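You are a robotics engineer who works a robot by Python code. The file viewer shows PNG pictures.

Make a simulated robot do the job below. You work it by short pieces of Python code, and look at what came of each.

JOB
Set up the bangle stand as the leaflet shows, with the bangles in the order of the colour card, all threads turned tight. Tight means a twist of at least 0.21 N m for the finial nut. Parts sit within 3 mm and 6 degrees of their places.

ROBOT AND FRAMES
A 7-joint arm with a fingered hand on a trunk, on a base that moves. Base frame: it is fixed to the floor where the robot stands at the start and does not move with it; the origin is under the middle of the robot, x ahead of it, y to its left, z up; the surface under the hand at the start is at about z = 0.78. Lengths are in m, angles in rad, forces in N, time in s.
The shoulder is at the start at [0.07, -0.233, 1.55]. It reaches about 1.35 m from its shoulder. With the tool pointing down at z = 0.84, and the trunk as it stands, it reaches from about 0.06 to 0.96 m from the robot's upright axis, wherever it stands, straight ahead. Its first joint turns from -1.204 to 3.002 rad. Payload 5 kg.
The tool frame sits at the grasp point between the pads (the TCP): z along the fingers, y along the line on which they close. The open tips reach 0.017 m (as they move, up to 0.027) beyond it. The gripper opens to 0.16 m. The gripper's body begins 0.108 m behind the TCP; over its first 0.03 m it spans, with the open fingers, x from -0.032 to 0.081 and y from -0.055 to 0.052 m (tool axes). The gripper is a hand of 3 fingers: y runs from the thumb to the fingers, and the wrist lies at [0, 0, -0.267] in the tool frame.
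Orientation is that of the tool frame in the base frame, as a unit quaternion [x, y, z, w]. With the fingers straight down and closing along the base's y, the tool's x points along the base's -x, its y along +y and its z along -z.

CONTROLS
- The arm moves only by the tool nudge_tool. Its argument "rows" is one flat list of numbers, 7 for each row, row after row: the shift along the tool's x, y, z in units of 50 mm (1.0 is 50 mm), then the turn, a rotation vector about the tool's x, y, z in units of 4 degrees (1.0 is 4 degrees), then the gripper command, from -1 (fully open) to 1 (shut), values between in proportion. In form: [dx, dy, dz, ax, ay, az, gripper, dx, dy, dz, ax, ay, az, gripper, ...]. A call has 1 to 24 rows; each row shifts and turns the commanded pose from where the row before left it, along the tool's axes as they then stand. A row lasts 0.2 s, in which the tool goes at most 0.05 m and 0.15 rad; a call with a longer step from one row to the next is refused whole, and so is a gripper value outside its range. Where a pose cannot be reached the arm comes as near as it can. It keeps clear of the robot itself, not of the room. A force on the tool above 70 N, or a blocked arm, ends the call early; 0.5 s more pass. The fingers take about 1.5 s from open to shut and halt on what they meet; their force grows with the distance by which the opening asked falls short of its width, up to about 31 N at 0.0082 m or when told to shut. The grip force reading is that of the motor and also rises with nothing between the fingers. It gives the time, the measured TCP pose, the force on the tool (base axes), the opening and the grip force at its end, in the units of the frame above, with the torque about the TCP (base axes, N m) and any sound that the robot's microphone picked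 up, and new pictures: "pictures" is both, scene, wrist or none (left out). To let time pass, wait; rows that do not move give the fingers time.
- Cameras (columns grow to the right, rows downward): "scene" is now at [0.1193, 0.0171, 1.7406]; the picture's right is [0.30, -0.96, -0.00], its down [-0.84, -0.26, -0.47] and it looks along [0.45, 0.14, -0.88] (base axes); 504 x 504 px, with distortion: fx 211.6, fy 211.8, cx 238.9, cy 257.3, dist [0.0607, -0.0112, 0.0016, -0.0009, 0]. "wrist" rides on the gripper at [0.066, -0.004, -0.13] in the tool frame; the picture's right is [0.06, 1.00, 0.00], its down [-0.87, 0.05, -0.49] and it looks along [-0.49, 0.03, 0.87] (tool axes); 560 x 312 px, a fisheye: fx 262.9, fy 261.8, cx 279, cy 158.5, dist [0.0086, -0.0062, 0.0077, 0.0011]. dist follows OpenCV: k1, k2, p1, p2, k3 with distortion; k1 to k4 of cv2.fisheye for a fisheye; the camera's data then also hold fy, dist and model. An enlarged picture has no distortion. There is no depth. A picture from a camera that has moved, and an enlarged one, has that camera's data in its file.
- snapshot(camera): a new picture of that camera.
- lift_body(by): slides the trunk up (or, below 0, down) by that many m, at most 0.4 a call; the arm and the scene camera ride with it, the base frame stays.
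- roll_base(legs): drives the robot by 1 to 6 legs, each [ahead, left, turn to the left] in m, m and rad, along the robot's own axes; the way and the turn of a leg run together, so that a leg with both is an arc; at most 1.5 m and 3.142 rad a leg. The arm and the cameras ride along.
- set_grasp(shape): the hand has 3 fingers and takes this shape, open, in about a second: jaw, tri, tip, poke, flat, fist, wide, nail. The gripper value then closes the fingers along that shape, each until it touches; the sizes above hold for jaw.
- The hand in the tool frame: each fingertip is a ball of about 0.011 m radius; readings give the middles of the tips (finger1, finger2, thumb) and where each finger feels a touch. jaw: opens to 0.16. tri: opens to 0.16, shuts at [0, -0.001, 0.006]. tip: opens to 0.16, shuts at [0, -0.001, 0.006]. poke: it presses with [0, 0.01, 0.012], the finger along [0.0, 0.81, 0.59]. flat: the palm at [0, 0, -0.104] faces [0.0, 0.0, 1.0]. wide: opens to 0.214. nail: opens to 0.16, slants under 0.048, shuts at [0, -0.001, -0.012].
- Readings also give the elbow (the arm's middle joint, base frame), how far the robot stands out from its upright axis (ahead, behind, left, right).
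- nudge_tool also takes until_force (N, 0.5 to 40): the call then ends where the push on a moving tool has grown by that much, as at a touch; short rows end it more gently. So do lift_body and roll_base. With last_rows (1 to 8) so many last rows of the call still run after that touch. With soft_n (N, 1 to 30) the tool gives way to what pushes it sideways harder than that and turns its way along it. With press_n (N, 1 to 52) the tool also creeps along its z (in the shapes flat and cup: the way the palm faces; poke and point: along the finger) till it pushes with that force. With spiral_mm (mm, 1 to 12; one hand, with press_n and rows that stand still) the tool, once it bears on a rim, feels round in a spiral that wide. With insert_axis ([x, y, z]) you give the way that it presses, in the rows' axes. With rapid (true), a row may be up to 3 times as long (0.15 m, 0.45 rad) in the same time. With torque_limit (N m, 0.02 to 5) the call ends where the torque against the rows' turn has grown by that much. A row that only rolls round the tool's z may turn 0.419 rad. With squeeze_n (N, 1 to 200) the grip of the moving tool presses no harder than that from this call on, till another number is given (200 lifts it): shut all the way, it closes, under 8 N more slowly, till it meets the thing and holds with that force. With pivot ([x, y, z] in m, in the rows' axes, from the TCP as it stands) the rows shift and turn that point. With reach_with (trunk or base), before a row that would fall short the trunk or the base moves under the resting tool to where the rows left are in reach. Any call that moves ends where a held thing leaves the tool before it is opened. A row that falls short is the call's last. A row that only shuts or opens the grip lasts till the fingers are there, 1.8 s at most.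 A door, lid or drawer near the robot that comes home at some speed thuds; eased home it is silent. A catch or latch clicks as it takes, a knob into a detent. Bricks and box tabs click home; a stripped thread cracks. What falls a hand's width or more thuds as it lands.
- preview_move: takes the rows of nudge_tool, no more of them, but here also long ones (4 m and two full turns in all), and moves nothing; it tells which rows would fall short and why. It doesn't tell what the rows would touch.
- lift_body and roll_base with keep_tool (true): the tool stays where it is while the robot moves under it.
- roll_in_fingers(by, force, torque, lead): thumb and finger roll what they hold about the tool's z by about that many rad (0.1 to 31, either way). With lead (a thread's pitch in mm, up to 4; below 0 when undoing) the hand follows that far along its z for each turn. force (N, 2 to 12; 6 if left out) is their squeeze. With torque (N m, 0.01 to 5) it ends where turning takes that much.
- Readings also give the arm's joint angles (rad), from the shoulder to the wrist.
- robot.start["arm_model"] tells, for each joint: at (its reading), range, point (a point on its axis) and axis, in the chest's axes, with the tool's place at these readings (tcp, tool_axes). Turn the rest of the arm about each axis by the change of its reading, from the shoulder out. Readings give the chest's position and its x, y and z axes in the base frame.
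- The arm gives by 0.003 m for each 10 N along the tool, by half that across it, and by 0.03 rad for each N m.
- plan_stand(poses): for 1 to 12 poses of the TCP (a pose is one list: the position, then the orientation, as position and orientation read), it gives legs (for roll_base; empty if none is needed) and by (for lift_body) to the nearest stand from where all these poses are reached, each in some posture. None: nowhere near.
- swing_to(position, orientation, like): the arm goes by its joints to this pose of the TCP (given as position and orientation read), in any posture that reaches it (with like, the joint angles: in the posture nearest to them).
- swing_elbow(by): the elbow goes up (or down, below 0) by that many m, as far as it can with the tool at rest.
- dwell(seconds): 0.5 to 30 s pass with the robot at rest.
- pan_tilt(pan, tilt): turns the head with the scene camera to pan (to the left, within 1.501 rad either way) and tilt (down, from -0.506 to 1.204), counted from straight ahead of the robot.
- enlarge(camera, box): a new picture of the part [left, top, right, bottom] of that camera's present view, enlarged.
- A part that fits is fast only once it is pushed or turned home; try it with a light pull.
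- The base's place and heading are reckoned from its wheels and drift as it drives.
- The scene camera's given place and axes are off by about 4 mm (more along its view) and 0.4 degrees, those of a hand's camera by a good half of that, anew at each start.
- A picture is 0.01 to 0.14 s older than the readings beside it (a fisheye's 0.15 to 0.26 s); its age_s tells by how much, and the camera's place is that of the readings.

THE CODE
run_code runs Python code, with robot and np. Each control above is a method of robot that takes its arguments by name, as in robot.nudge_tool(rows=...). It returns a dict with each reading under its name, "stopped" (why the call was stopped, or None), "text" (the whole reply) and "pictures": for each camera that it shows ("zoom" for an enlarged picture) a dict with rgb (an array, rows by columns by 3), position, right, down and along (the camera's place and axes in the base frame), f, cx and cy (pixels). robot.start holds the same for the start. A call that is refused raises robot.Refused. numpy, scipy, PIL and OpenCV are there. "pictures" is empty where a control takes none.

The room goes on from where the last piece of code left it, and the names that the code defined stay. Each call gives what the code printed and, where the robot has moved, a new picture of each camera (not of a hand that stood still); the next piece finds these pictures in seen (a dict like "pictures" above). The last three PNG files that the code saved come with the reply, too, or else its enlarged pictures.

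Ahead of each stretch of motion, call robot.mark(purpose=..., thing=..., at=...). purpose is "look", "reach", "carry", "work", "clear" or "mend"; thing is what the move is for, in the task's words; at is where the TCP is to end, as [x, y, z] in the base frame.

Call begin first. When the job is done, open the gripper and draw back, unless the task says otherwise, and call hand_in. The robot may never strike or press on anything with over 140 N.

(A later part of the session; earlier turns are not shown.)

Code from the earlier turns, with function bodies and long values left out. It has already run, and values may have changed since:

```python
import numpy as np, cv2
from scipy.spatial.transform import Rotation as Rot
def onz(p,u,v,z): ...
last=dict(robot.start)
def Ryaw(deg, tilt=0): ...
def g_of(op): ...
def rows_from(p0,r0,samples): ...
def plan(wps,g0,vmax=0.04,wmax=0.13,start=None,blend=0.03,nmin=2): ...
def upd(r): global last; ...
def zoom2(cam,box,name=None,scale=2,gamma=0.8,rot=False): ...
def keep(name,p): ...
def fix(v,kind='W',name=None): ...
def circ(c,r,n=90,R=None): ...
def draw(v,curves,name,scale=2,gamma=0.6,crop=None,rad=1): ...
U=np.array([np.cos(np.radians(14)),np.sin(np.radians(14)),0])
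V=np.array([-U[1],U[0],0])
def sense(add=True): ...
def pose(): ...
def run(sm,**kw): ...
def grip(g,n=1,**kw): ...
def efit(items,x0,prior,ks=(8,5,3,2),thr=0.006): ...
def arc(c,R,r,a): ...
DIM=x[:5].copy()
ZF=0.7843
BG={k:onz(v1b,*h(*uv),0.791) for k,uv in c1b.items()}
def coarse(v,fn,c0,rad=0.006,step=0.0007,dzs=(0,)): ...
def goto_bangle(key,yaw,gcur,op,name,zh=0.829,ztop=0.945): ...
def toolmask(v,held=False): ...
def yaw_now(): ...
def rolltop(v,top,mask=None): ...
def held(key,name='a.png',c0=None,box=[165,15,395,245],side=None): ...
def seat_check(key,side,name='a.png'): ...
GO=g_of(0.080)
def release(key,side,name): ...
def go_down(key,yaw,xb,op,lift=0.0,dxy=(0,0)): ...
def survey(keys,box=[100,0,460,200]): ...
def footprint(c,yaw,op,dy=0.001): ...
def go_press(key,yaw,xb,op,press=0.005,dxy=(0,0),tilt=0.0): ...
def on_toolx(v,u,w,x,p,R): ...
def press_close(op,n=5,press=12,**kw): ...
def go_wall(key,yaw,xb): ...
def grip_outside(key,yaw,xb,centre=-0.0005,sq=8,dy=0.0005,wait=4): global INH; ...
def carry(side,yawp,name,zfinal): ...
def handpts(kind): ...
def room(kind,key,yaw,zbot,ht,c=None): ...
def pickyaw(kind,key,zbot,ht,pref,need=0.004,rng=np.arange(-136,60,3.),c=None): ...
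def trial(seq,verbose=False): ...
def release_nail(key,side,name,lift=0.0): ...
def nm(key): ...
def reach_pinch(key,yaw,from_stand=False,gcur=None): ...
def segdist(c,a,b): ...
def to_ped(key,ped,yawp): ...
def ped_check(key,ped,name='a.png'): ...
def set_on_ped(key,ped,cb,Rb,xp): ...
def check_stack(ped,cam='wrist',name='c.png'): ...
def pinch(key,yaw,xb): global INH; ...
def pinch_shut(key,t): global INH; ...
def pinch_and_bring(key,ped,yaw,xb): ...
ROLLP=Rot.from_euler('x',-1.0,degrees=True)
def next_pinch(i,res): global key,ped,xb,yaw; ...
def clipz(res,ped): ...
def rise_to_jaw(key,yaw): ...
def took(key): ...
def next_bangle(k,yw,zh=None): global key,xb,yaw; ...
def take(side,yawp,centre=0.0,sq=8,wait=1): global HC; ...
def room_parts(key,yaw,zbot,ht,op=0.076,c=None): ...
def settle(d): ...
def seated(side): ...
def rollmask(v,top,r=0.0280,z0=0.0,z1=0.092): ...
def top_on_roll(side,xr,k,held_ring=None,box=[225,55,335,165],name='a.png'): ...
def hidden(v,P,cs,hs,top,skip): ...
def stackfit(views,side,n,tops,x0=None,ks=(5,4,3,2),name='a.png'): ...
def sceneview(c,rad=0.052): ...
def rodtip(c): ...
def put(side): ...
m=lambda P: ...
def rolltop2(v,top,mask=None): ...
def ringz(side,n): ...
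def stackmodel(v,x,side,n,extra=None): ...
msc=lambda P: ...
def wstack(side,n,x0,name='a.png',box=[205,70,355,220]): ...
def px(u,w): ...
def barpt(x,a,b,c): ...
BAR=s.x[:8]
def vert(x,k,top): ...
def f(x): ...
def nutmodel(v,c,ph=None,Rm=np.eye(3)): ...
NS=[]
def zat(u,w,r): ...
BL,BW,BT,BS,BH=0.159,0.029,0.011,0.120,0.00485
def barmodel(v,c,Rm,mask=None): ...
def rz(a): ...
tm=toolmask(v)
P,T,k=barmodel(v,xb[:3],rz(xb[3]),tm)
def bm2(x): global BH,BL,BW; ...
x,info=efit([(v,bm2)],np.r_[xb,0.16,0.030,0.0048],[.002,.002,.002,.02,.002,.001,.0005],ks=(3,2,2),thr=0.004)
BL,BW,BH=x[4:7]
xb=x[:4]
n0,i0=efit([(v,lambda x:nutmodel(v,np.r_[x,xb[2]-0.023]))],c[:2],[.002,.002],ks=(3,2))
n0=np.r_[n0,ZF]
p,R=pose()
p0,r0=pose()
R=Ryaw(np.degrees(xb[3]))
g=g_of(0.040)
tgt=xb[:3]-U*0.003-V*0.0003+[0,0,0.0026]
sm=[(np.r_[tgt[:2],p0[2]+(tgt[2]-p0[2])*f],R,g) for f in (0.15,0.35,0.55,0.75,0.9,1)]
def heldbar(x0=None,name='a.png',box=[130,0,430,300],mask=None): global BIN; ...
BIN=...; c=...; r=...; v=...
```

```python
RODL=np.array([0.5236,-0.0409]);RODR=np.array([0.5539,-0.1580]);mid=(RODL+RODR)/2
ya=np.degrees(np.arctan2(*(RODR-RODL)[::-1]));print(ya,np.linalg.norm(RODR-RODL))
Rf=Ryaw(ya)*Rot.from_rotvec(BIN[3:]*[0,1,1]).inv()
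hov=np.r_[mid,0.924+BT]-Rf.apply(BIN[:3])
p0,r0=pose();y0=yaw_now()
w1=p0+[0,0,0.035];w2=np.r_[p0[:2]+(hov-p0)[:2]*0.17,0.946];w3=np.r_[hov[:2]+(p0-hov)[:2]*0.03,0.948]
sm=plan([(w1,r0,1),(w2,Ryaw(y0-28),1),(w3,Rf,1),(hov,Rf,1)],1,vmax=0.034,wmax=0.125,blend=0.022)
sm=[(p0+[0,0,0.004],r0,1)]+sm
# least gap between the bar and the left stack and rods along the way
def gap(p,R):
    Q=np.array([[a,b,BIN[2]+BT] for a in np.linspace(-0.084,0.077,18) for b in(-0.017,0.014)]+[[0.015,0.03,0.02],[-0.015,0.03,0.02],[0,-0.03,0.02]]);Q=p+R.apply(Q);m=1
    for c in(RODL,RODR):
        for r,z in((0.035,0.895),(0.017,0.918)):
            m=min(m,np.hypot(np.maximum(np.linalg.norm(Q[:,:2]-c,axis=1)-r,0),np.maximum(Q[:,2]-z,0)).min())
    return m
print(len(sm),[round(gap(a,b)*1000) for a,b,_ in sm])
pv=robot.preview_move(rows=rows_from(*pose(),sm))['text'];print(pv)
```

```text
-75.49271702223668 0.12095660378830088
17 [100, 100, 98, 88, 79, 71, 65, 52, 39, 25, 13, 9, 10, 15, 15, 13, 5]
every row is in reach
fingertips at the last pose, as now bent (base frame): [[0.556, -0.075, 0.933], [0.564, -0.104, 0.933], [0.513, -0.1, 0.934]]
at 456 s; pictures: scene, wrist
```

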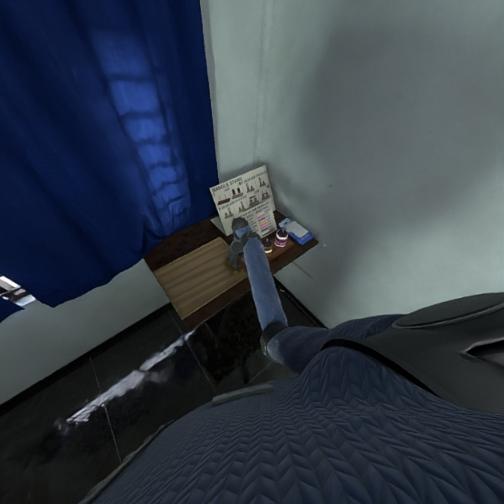

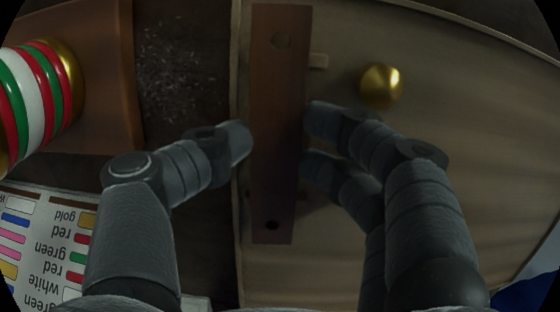

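```python
w2[2]=0.950;w3[2]=0.951
sm=[(p0+[0,0,0.004],r0,1)]+plan([(w1,r0,1),(w2,Ryaw(y0-28),1),(w3,Rf,1),(hov,Rf,1)],1,vmax=0.034,wmax=0.125,blend=0.022)
pv=robot.preview_move(rows=rows_from(*pose(),sm))['text']
if 'every row' in pv:
    robot.mark(purpose='carry',thing='crossbar',at=[float(hov[0]),float(hov[1]),0.908])
    r=run(sm)
    c,Rm,v=heldbar()
    keep('holeL',zoom2('wrist',[232,0,332,100],'b.png',gamma=0.6));keep('holeR',zoom2('wrist',[225,180,325,280],'c.png',gamma=0.6))
```

```text
t 460.5 stop None pos [ 0.538  -0.0945  0.9389] rd [-0.1  0.7 -1.2] err [-1.3  1.   0.6] rot [-0.38 -0.06 -0.06] F [0.2, -0.2, -0.3] T [0.05, 0.01, -0.02] op 0.0256 gf 14.5 touch [[0.0153, 0.0132, 0.0063], [-0.0155, 0.015, 0.006], [0.0005, -0.0148, 0.0051]] []
bar in tool [-3.2 -1.1  3. ] [ 0.74 -0.98 -0.84] {'n': 96, 'inl': 0.9166666666666666, 'med': 0.3201259638544125}
at 461 s; pictures: scene, wrist, a.png, b.png, c.png
```

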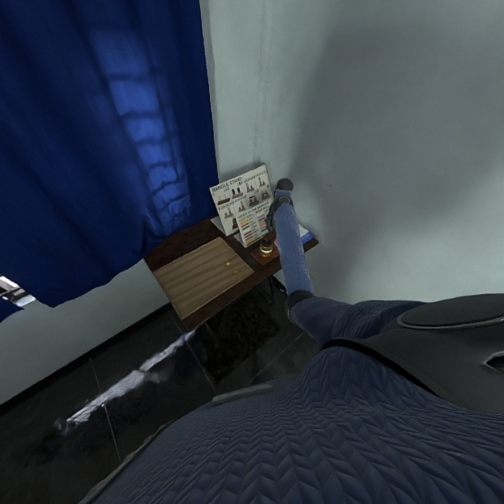

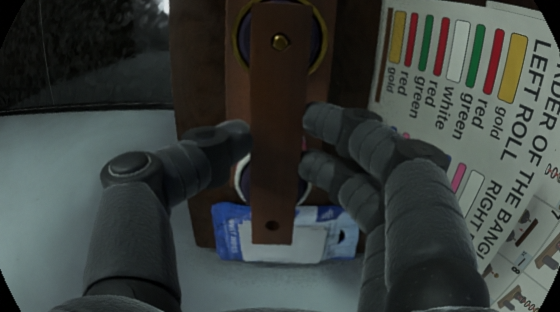

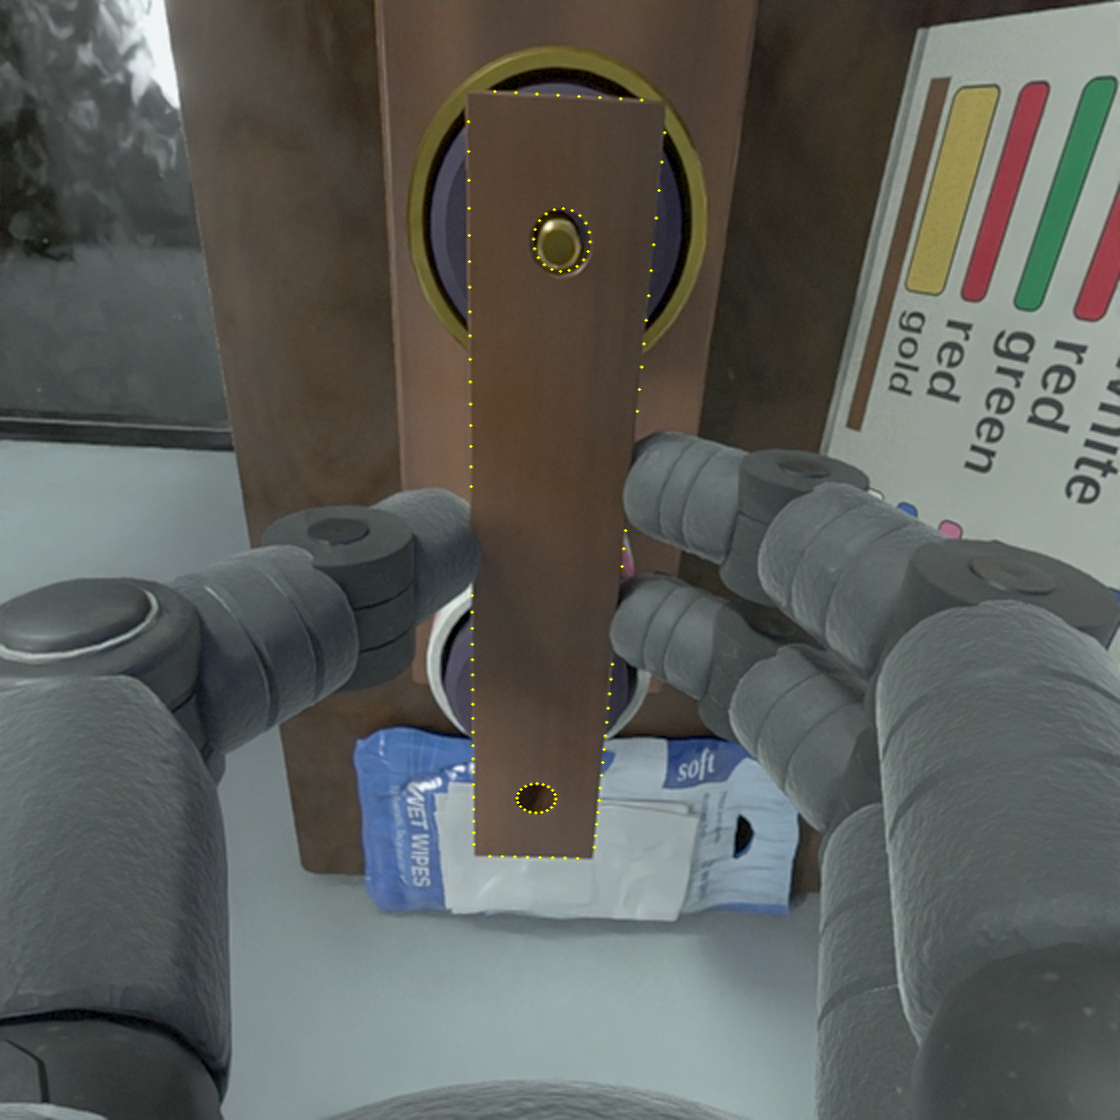

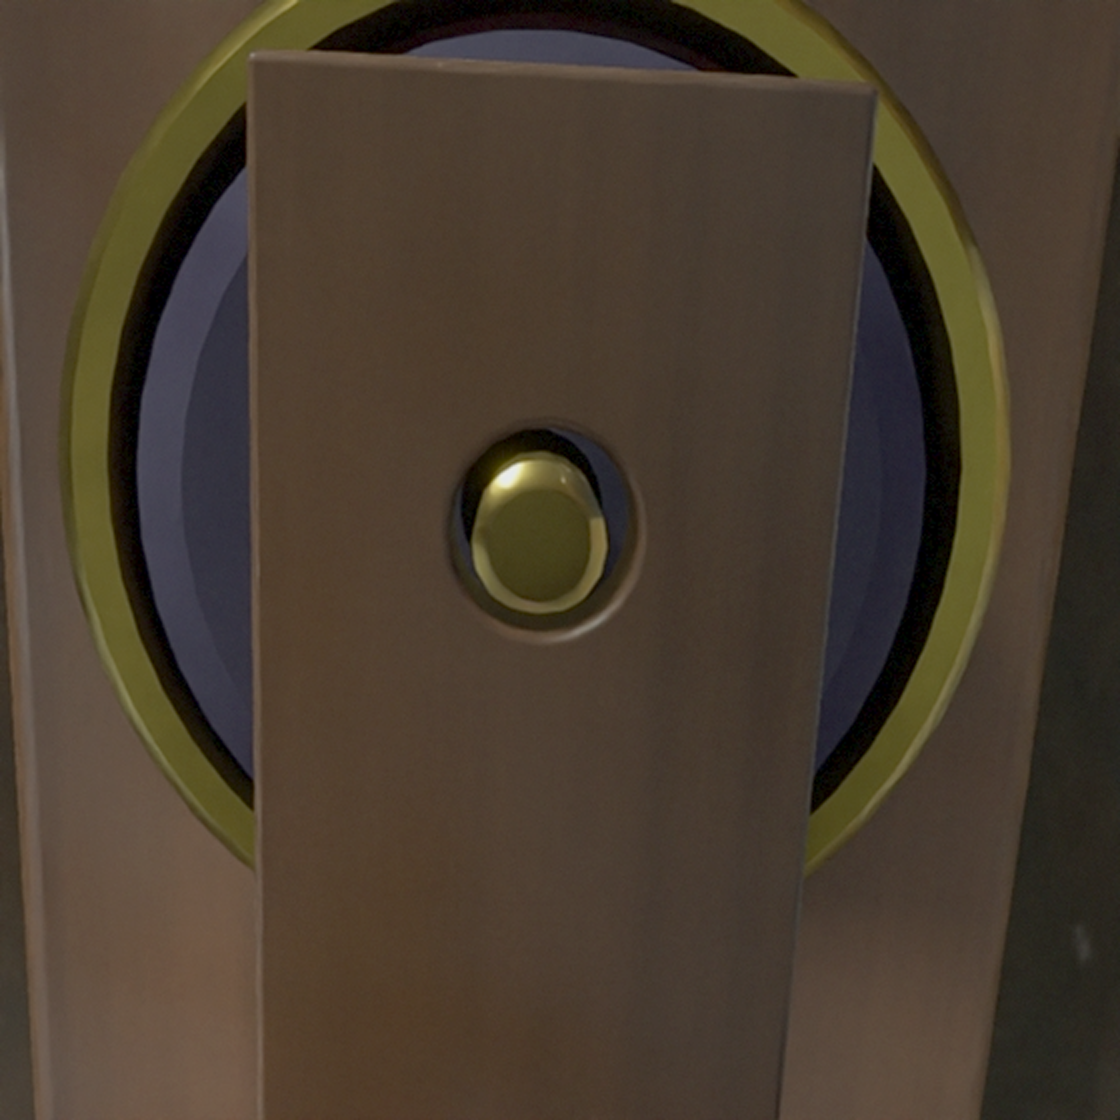

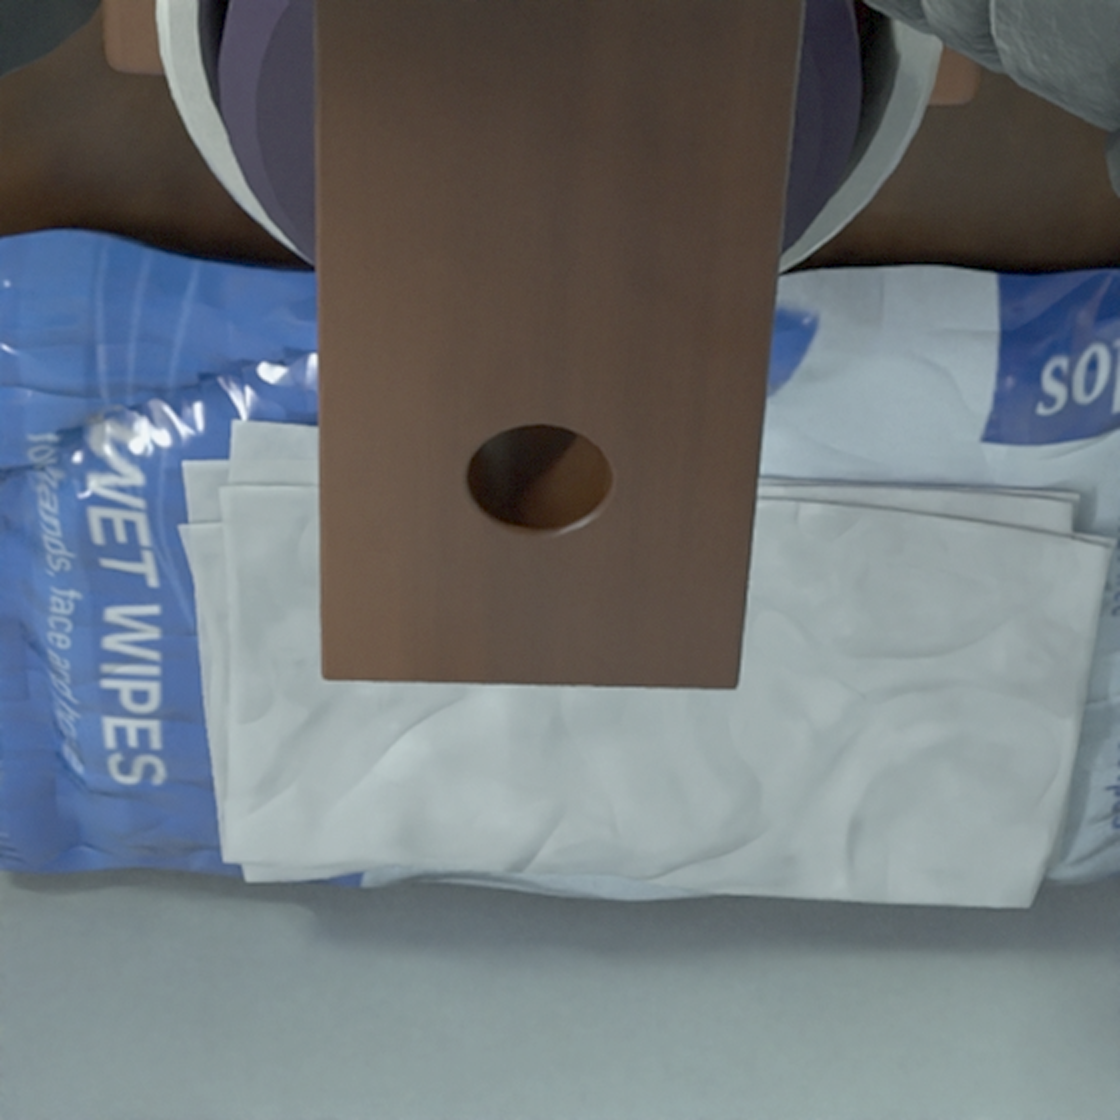

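```python
def barmask(v,c,Rm,pad=0.001):
    def m(P):
        o=(v['position']-c)@Rm;Q=(P-c)@Rm;ok=np.ones(len(P),bool)
        for z in(0,-BT):
            t=(z-o[2])/(Q[:,2]-o[2]);q=o[:2]+t[:,None]*(Q[:,:2]-o[:2]);ok&=~((np.abs(q[:,0])<BL/2+pad)&(np.abs(q[:,1])<BW/2+pad))
        return ok
    return m
def rollfull(v,top,mask):
    a=np.linspace(0,2*np.pi,90,endpoint=False);o=v['position']-top;az=np.arctan2(o[1],o[0])
    P1,T1=arc(top,np.eye(3),DIM[1],az+a);P2,T2=arc(top-[0,0,DIM[3]],np.eye(3),DIM[0],az+a)
    P=np.vstack([P1,P2]);m=np.r_[np.cos(a)>-0.8,np.cos(a)>-0.6]&mask(P);return P,np.vstack([T1,T2]),m
def bar_vs_rods(c,Rm,zL=None):
    vL=fix(keep('holeL',zoom2('wrist',[232,0,332,100])),'W');vR=fix(keep('holeR',zoom2('wrist',[222,140,332,250])),'W');out=[]
    for v,rod,sg,nm_ in((vL,RODL,-1,'b.png'),(vR,RODR,1,'c.png')):
        tm=toolmask(v);bm=barmask(v,c,Rm);m=lambda P:tm(P)&bm(P)
        c0=coarse(v,lambda q:rollfull(v,q,m),np.r_[rod,0.893],rad=0.004,step=0.0004,dzs=(-0.002,0,0.002))
        x,info=efit([(v,lambda x:rollfull(v,x,m))],c0,[.002,.002,.002],ks=(5,4,3,2),thr=0.002)
        hole=c+Rm@[sg*BS/2,0,-BT];d=(x-hole)@Rm
        print('roll',x,info,'roll - hole (along, across, up) mm',(d*1000).round(2));out.append(x)
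        P,T,k=rollfull(v,x,m);draw(v,[P[k],circ(c+Rm@[sg*BS/2,0,0],BH)[::3]],nm_,scale=1.5)
    return out,vL,vR
(xl,xr_),vL,vR=bar_vs_rods(c,Rm)
tip=onz(vL,*px(538,544),xl[2]+0.025);ht=onz(vL,*px(547,530),(c+Rm@[-BS/2,0,0])[2]);print('tip - hole top',((tip-ht)@Rm*1000).round(2),'tip - roll',((tip-xl)@Rm*1000).round(2), 'model hole',((c+Rm@[-BS/2,0,0]-ht)@Rm*1000).round(2))
print(Rm)
```

```text
roll [ 0.5225 -0.0417  0.8935] {'n': 65, 'inl': 1.0, 'med': 0.15205005932826446} roll - hole (along, across, up) mm [  1.2   -0.23 -30.53]
roll [ 0.5523 -0.159   0.8933] {'n': 42, 'inl': 1.0, 'med': 0.23202824188391935} roll - hole (along, across, up) mm [  2.21  -0.25 -32.44]
tip - hole top [  1.6   -0.11 -16.53] tip - roll [ 0.8   0.1  24.99] model hole [-0.4   0.02  0.01]
[[ 0.2471  0.969   0.0094]
 [-0.9689  0.2469  0.0177]
 [ 0.0148 -0.0135  0.9998]]
at 461 s; pictures: b.png, c.png
```

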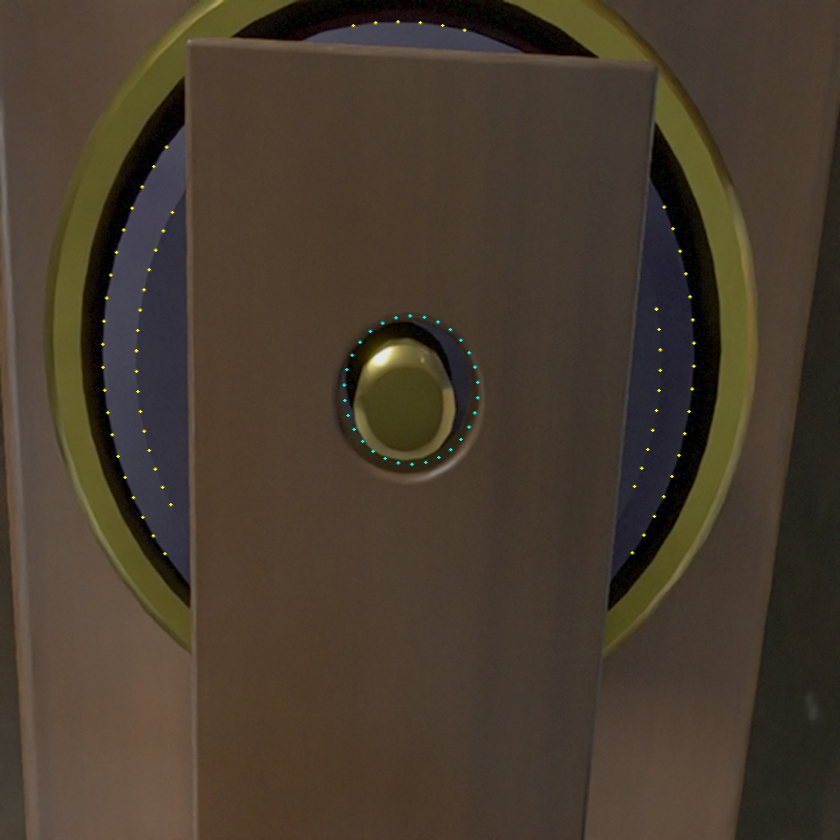

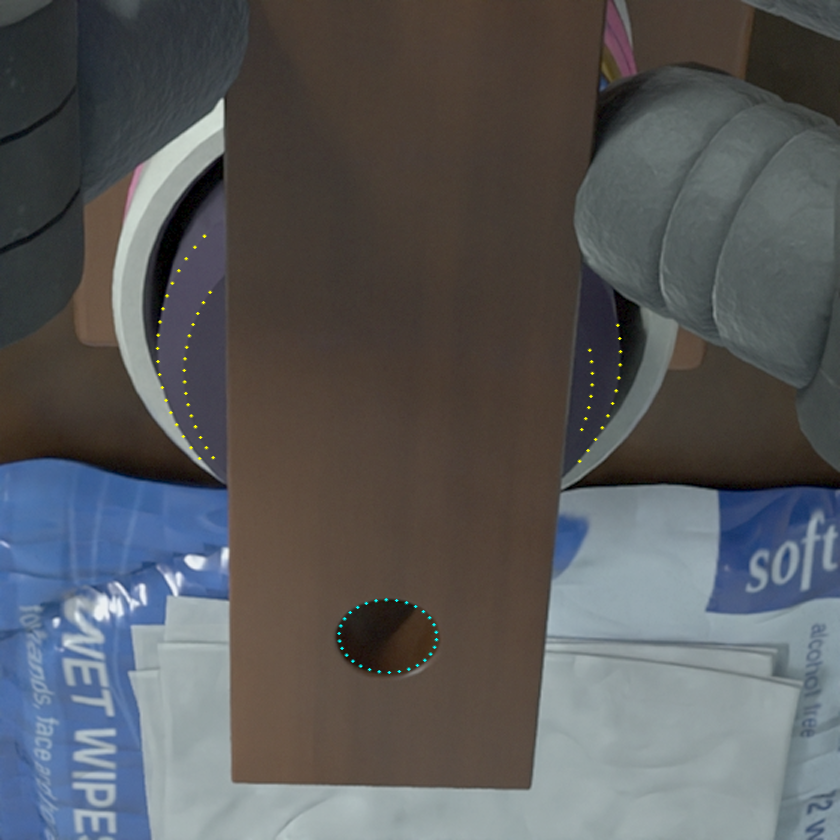

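```python
p0,r0=pose();d=Rm[:,0]*0.0018-Rm[:,1]*0.0001;d[2]=0
sm=[(p0+d*0.7-[0,0,0.001],r0,1)]+[(p0+d-[0,0,dz],r0,1) for dz in (0.003,0.006,0.009,0.012)]
r=run(sm,until_force=3.5)
c,Rm,v=heldbar()
keep('holeL',zoom2('wrist',[232,0,332,100],'b.png',gamma=0.6))
zoom2('scene',[250,215,295,260],'c.png',gamma=0.6)
```

```text
t 462.0 stop None pos [ 0.5381 -0.0958  0.9263] rd [ 0.8 -0.4  0.1] err [-0.2  0.5 -0.5] rot [ 0.04 -0.04  0.03] F [1.0, 0.3, -0.1] T [0.0, -0.03, -0.04] op 0.0256 gf 13.9 touch [[0.0153, 0.014, 0.0066], [-0.0149, 0.0152, 0.006], [0.0004, -0.0147, 0.0049]] []
bar in tool [-3.7 -1.1  2.4] [ 0.25  0.51 -0.77] {'n': 106, 'inl': 0.8490566037735849, 'med': 0.31307464973860655}
at 462 s; pictures: scene, wrist, a.png, b.png, c.png
```

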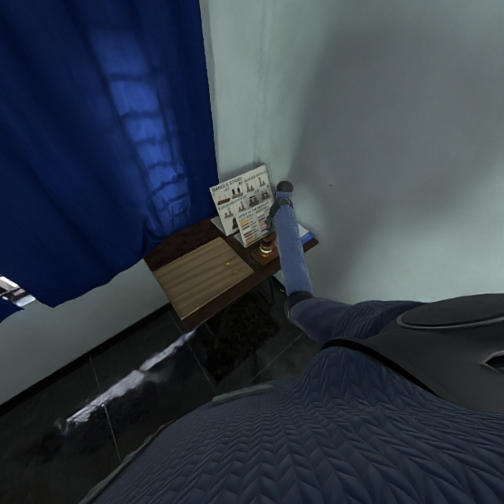

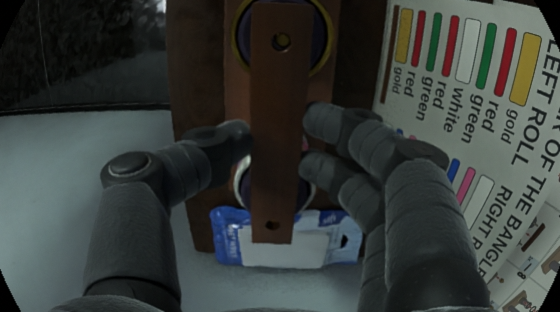

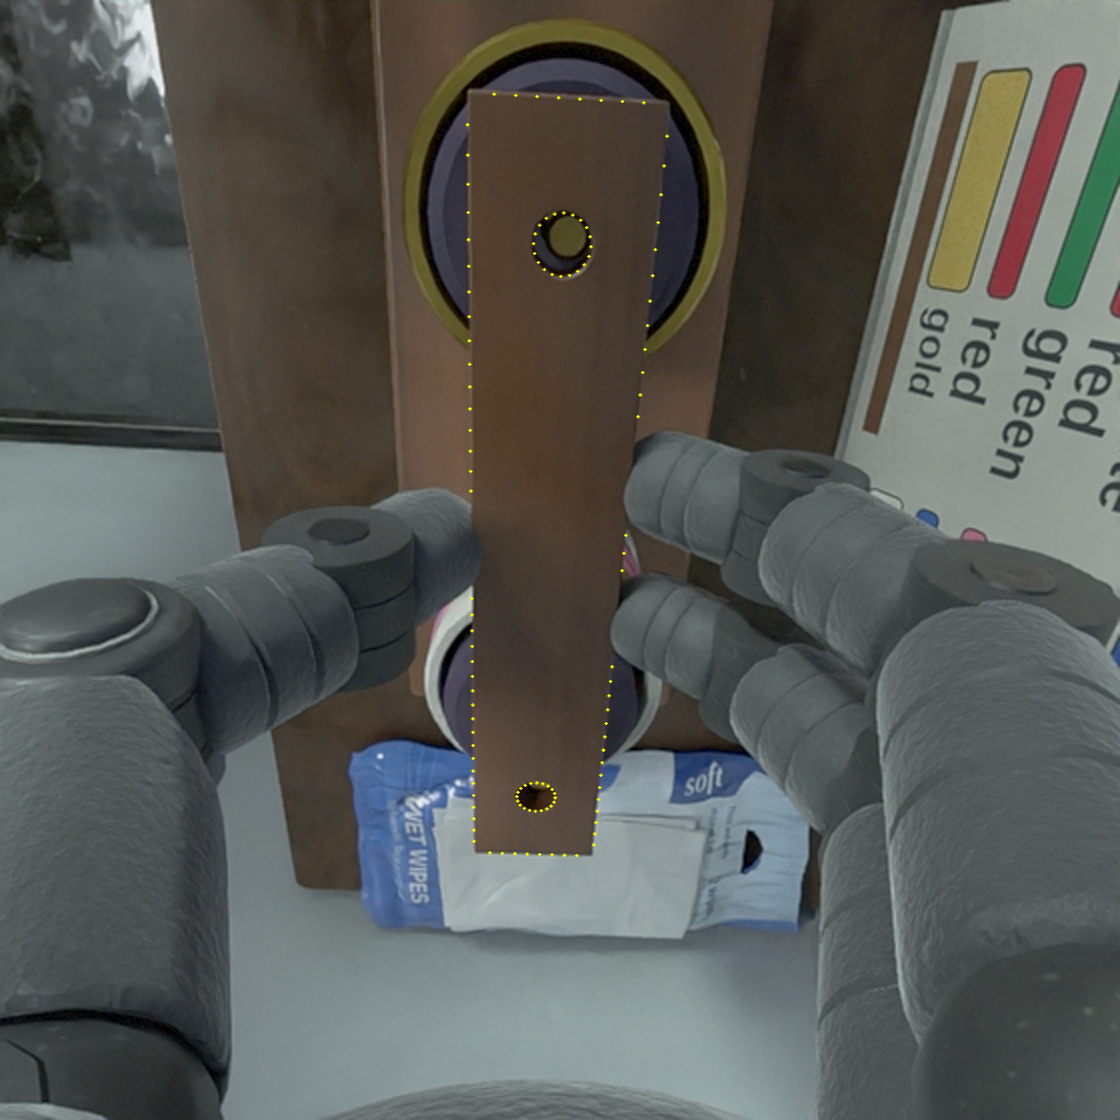

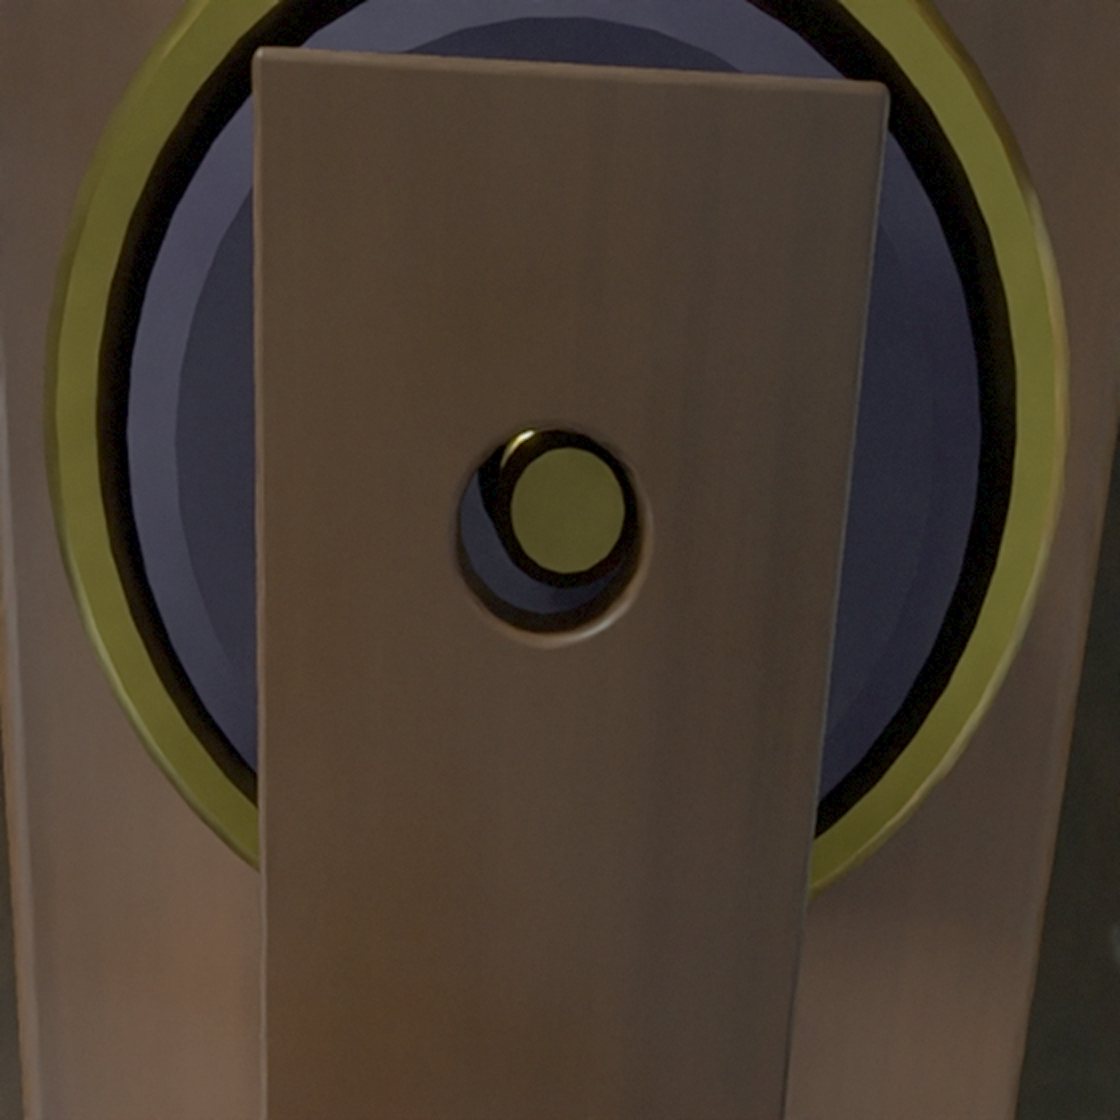

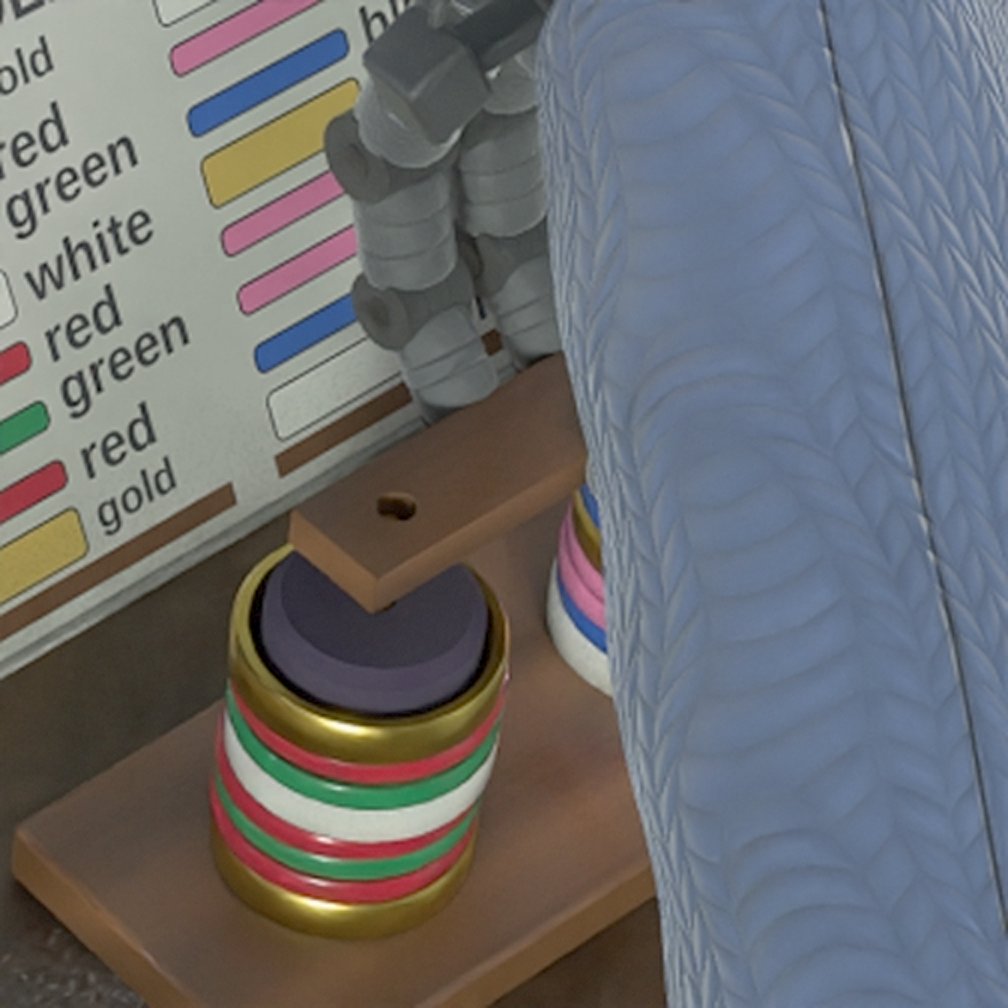

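```python
p0,r0=pose();d=Rm[:,1]*0.0008-Rm[:,0]*0.0003;d[2]=0
sm=[(p0+d*0.7-[0,0,0.002],r0,1)]+[(p0+d-[0,0,dz],r0,1) for dz in (0.006,0.010,0.014,0.017,0.020,0.023)]
r=run(sm,until_force=5)
c,Rm,v=heldbar()
(xl,xr_),vL,vR=bar_vs_rods(c,Rm)
zoom2('scene',[250,215,295,260],'c.png',gamma=0.6)
```

```text
t 464.2 stop stopped in row 7: the force on the tool changed by as much as was asked; the commanded pose now lies on the row's line, as far along as the tool got pos [ 0.5392 -0.096   0.907 ] rd [1.1 0.6 0. ] err [ 0.4 -0.7  3.6] rot [-0.08 -0.11  0.02] F [-0.1, -0.2, 1.1] T [0.02, -0.01, -0.02] op 0.0257 gf 14.3 touch [[0.0151, 0.0134, 0.0059], [-0.0152, 0.0154, 0.0064], [-0.0001, -0.0152, 0.0045]] []
bar in tool [-3.2 -1.2  1.8] [ 0.81  0.06 -0.98] {'n': 96, 'inl': 0.8229166666666666, 'med': 0.25328117464196387}
roll [ 0.5234 -0.0405  0.8927] {'n': 77, 'inl': 0.961038961038961, 'med': 0.19727034079796707} roll - hole (along, across, up) mm [-0.88  0.02 -1.52]
roll [ 0.5532 -0.1578  0.8926] {'n': 68, 'inl': 1.0, 'med': 0.2016452120583887} roll - hole (along, across, up) mm [ 0.18 -0.44 -1.37]
at 464 s; pictures: scene, wrist, a.png, b.png, c.png
```

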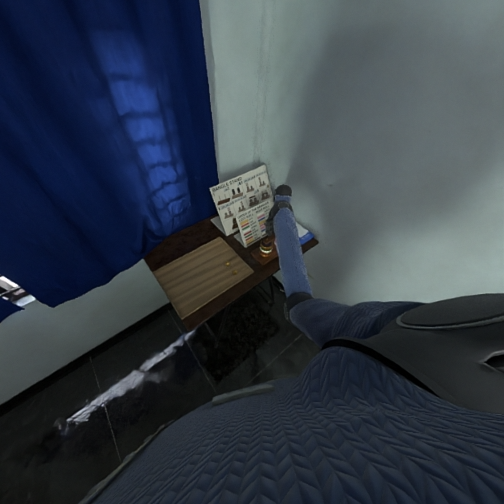

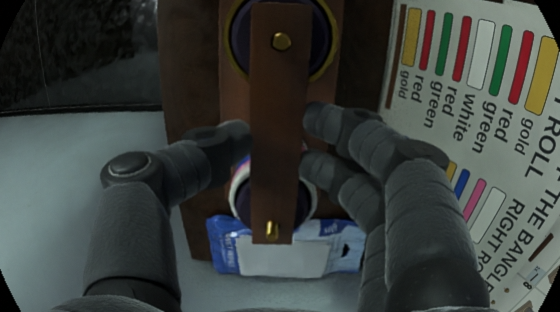

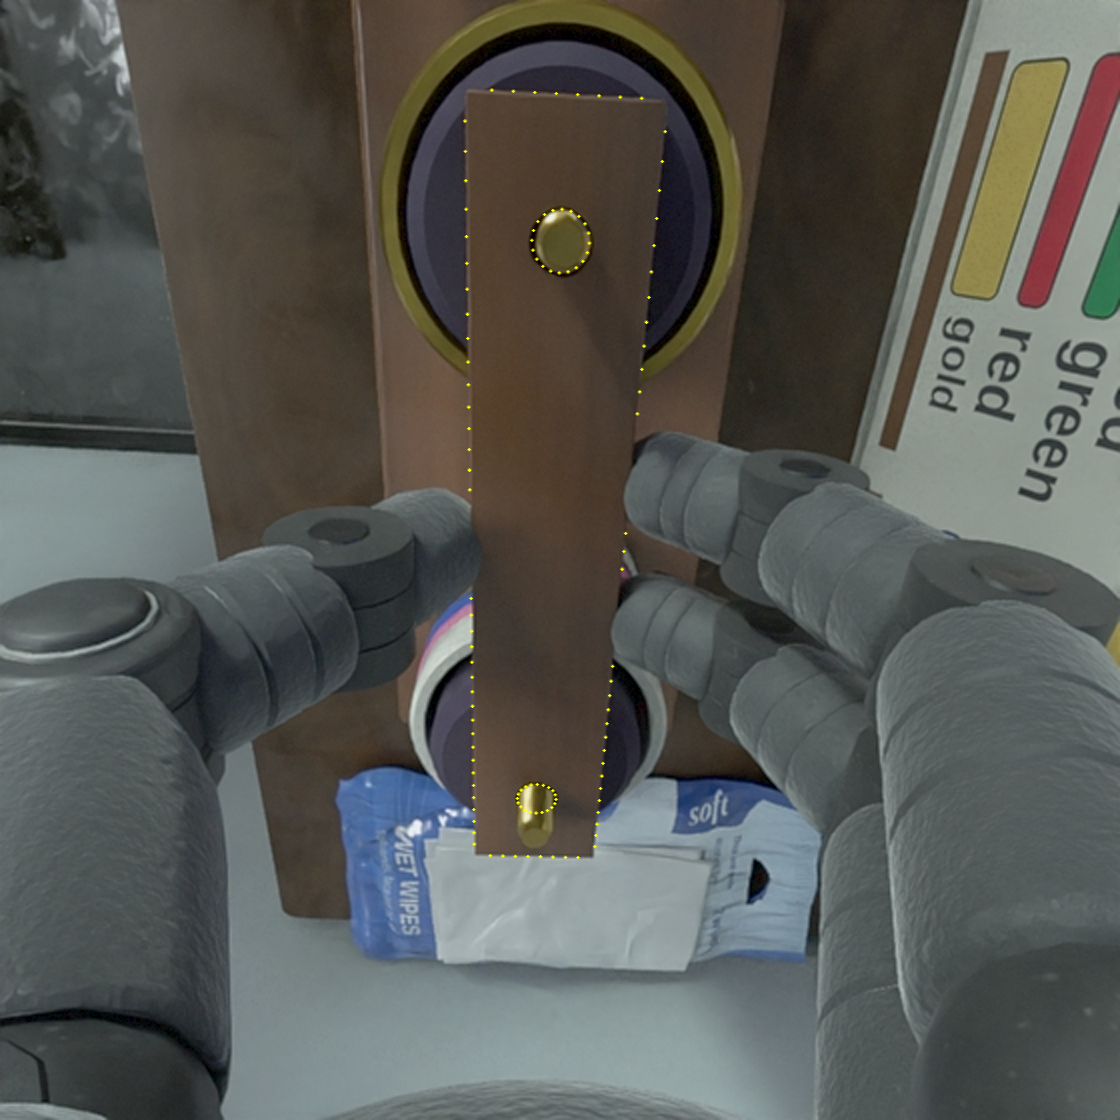

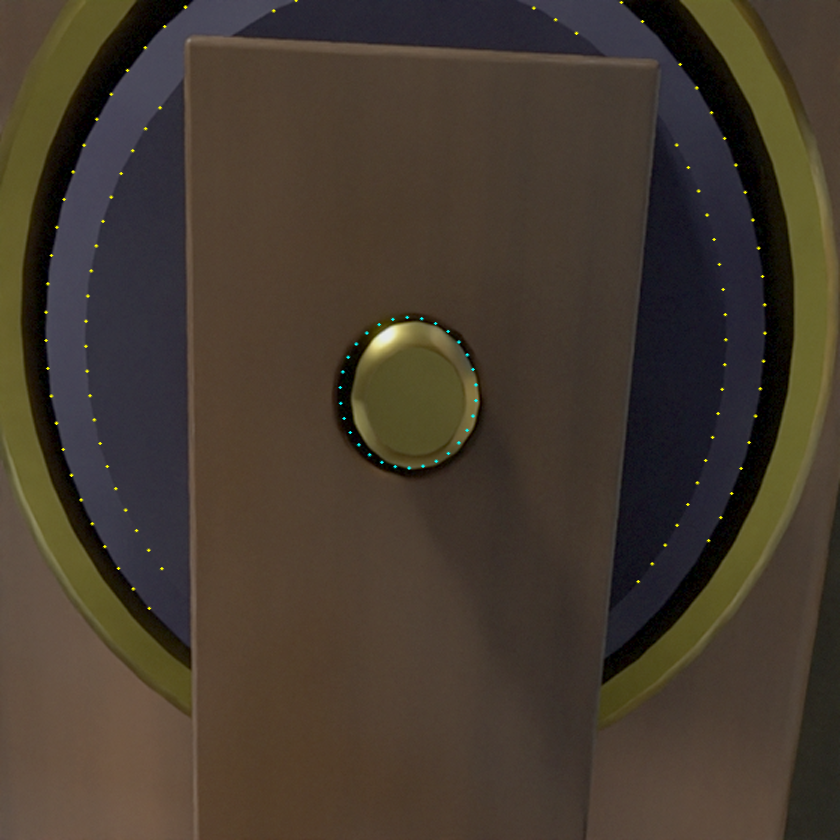

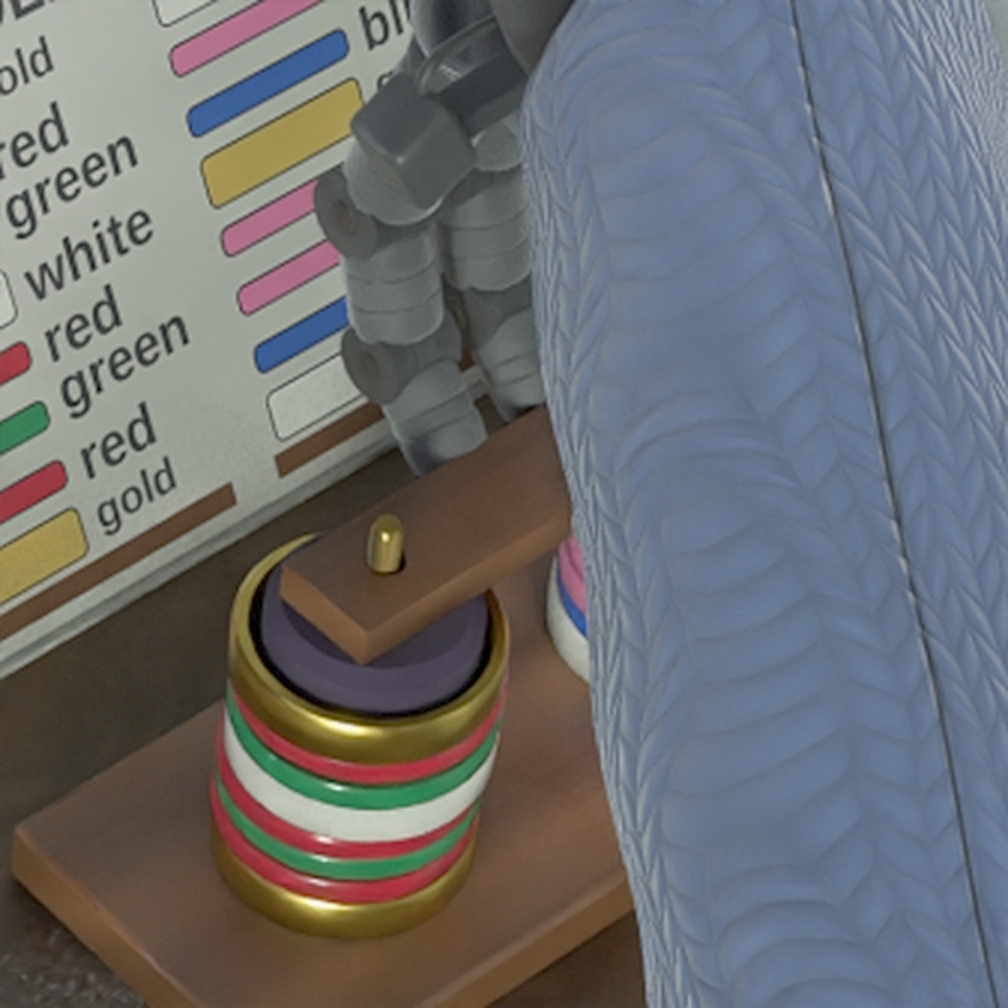

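```python
print(np.degrees(ROLLP.as_rotvec()))
vT=fix(keep('tipR',zoom2('wrist',[242,200,302,260])),'W')
def rodtip(c):
    P,T=arc(c,np.eye(3),0.0032,np.linspace(0,2*np.pi,24,endpoint=False));return P,T,np.ones(len(P),bool)
tl=coarse(vL,rodtip,xl+[0,0,0.025],rad=0.002,step=0.0001);tr=coarse(vT,rodtip,xr_+[0,0,0.025],rad=0.002,step=0.0001)
print('rod - roll',(tl-xl)*1000,(tr-xr_)*1000,'spacing',np.linalg.norm((tl-tr)[:2]))
draw(vT,[rodtip(tr)[0],circ(c+Rm@[BS/2,0,0],BH)[::3]],'b.png',scale=1.5)
BARSET=dict(c=c.copy(),Rm=Rm.copy(),rollL=xl.copy(),rollR=xr_.copy(),tipL=tl.copy(),tipR=tr.copy())
p0,r0=pose();robot.mark(purpose='clear',thing='crossbar',at=[float(p0[0]),float(p0[1]),0.945])
r=upd(robot.set_grasp(shape='nail'));sense()
NUTP={'far':np.array([0.5405,0.1860,ZF]),'near':np.array([0.4722,0.1705,ZF])}
Y0=0.0015;OPN=0.038
def reach_nut(which,yaw,g0,ztop=0.945):
    p0,r0=pose();R=Ryaw(yaw);y0=yaw_now();g=g_of(OPN)
    tgt=np.r_[(NUTP[which]-R.apply([0,Y0,0]))[:2],ZF+0.032]
    d=tgt-p0;d[2]=0;L=np.linalg.norm(d);e=d/L
    w1=np.r_[p0[:2],ztop];L2=max(0.05,(np.r_[RODL,0]-w1)@e+0.06)
    wps=[(w1,r0,0),(np.r_[(w1+e*L2)[:2],ztop-0.003],Ryaw(y0+(yaw-y0)*L2/L),0),(np.r_[(tgt-e*0.015)[:2],ZF+0.062],Ryaw(y0+(yaw-y0)*0.98),0),(tgt,R,0)]
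    sm=plan(wps,0,vmax=0.04,wmax=0.14,blend=0.022)
    k=next(i for i,s in enumerate(sm) if (s[0]-w1)@e>L2-0.06)
    sm=[(a,b,g0 if i<k else g) for i,(a,b,_) in enumerate(sm)]
    pv=robot.preview_move(rows=rows_from(*pose(),sm))['text']
    if 'every row' not in pv: print(len(sm),pv);return None
    robot.mark(purpose='reach',thing='finial nut',at=[float(tgt[0]),float(tgt[1]),0.785])
    return run(sm,squeeze_n=20)
def look_nut(c0,name='a.png',zs=0.001):
    v=fix(keep('tmp',zoom2('wrist',[215,55,345,185])),'W');tm=toolmask(v)
    def fn(c): P,T,m=nutmodel(v,c);return P,T,m&tm(P)
    c=coarse(v,fn,c0,rad=0.006,step=0.0005)
    x,info=efit([(v,fn)],c,[.002,.002,zs],ks=(5,4,3,3));p,R=pose()
    print('nut',x,((x-c0)*1000).round(1),info,'in tool',(R.inv().apply(x-p)*1000).round(1))
    P,T,k=fn(x);draw(v,[P[k]],name,scale=1.5);return x
yaw=-20
r=reach_nut('far',yaw,g_of(0.10))
if r and not r['stopped']: xn=look_nut(NUTP['far'])
```

```text
[-1.  0.  0.]
rod - roll [ 0.6 -0.4 25. ] [ 0.1  0.9 25. ] spacing 0.11968211157007164
t 467.8 stop None pos [0.5404 0.1882 0.8151] rd [ 0.4  0.3 -0.4] err [ 0.4  3.6 -1.2] rot [ 0.26  0.23 -0.33] F [0.5, 0.0, 0.5] T [-0.01, -0.02, 0.02] op 0.0389 gf 0.1 touch None []
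nut [0.5398 0.1868 0.7832] [-0.7  0.8 -1.1] {'n': 59, 'inl': 0.7627118644067796, 'med': 0.5716636631223758} in tool [-0.1 -1.6 31.9]
at 468 s; pictures: scene, wrist, b.png, a.png
```

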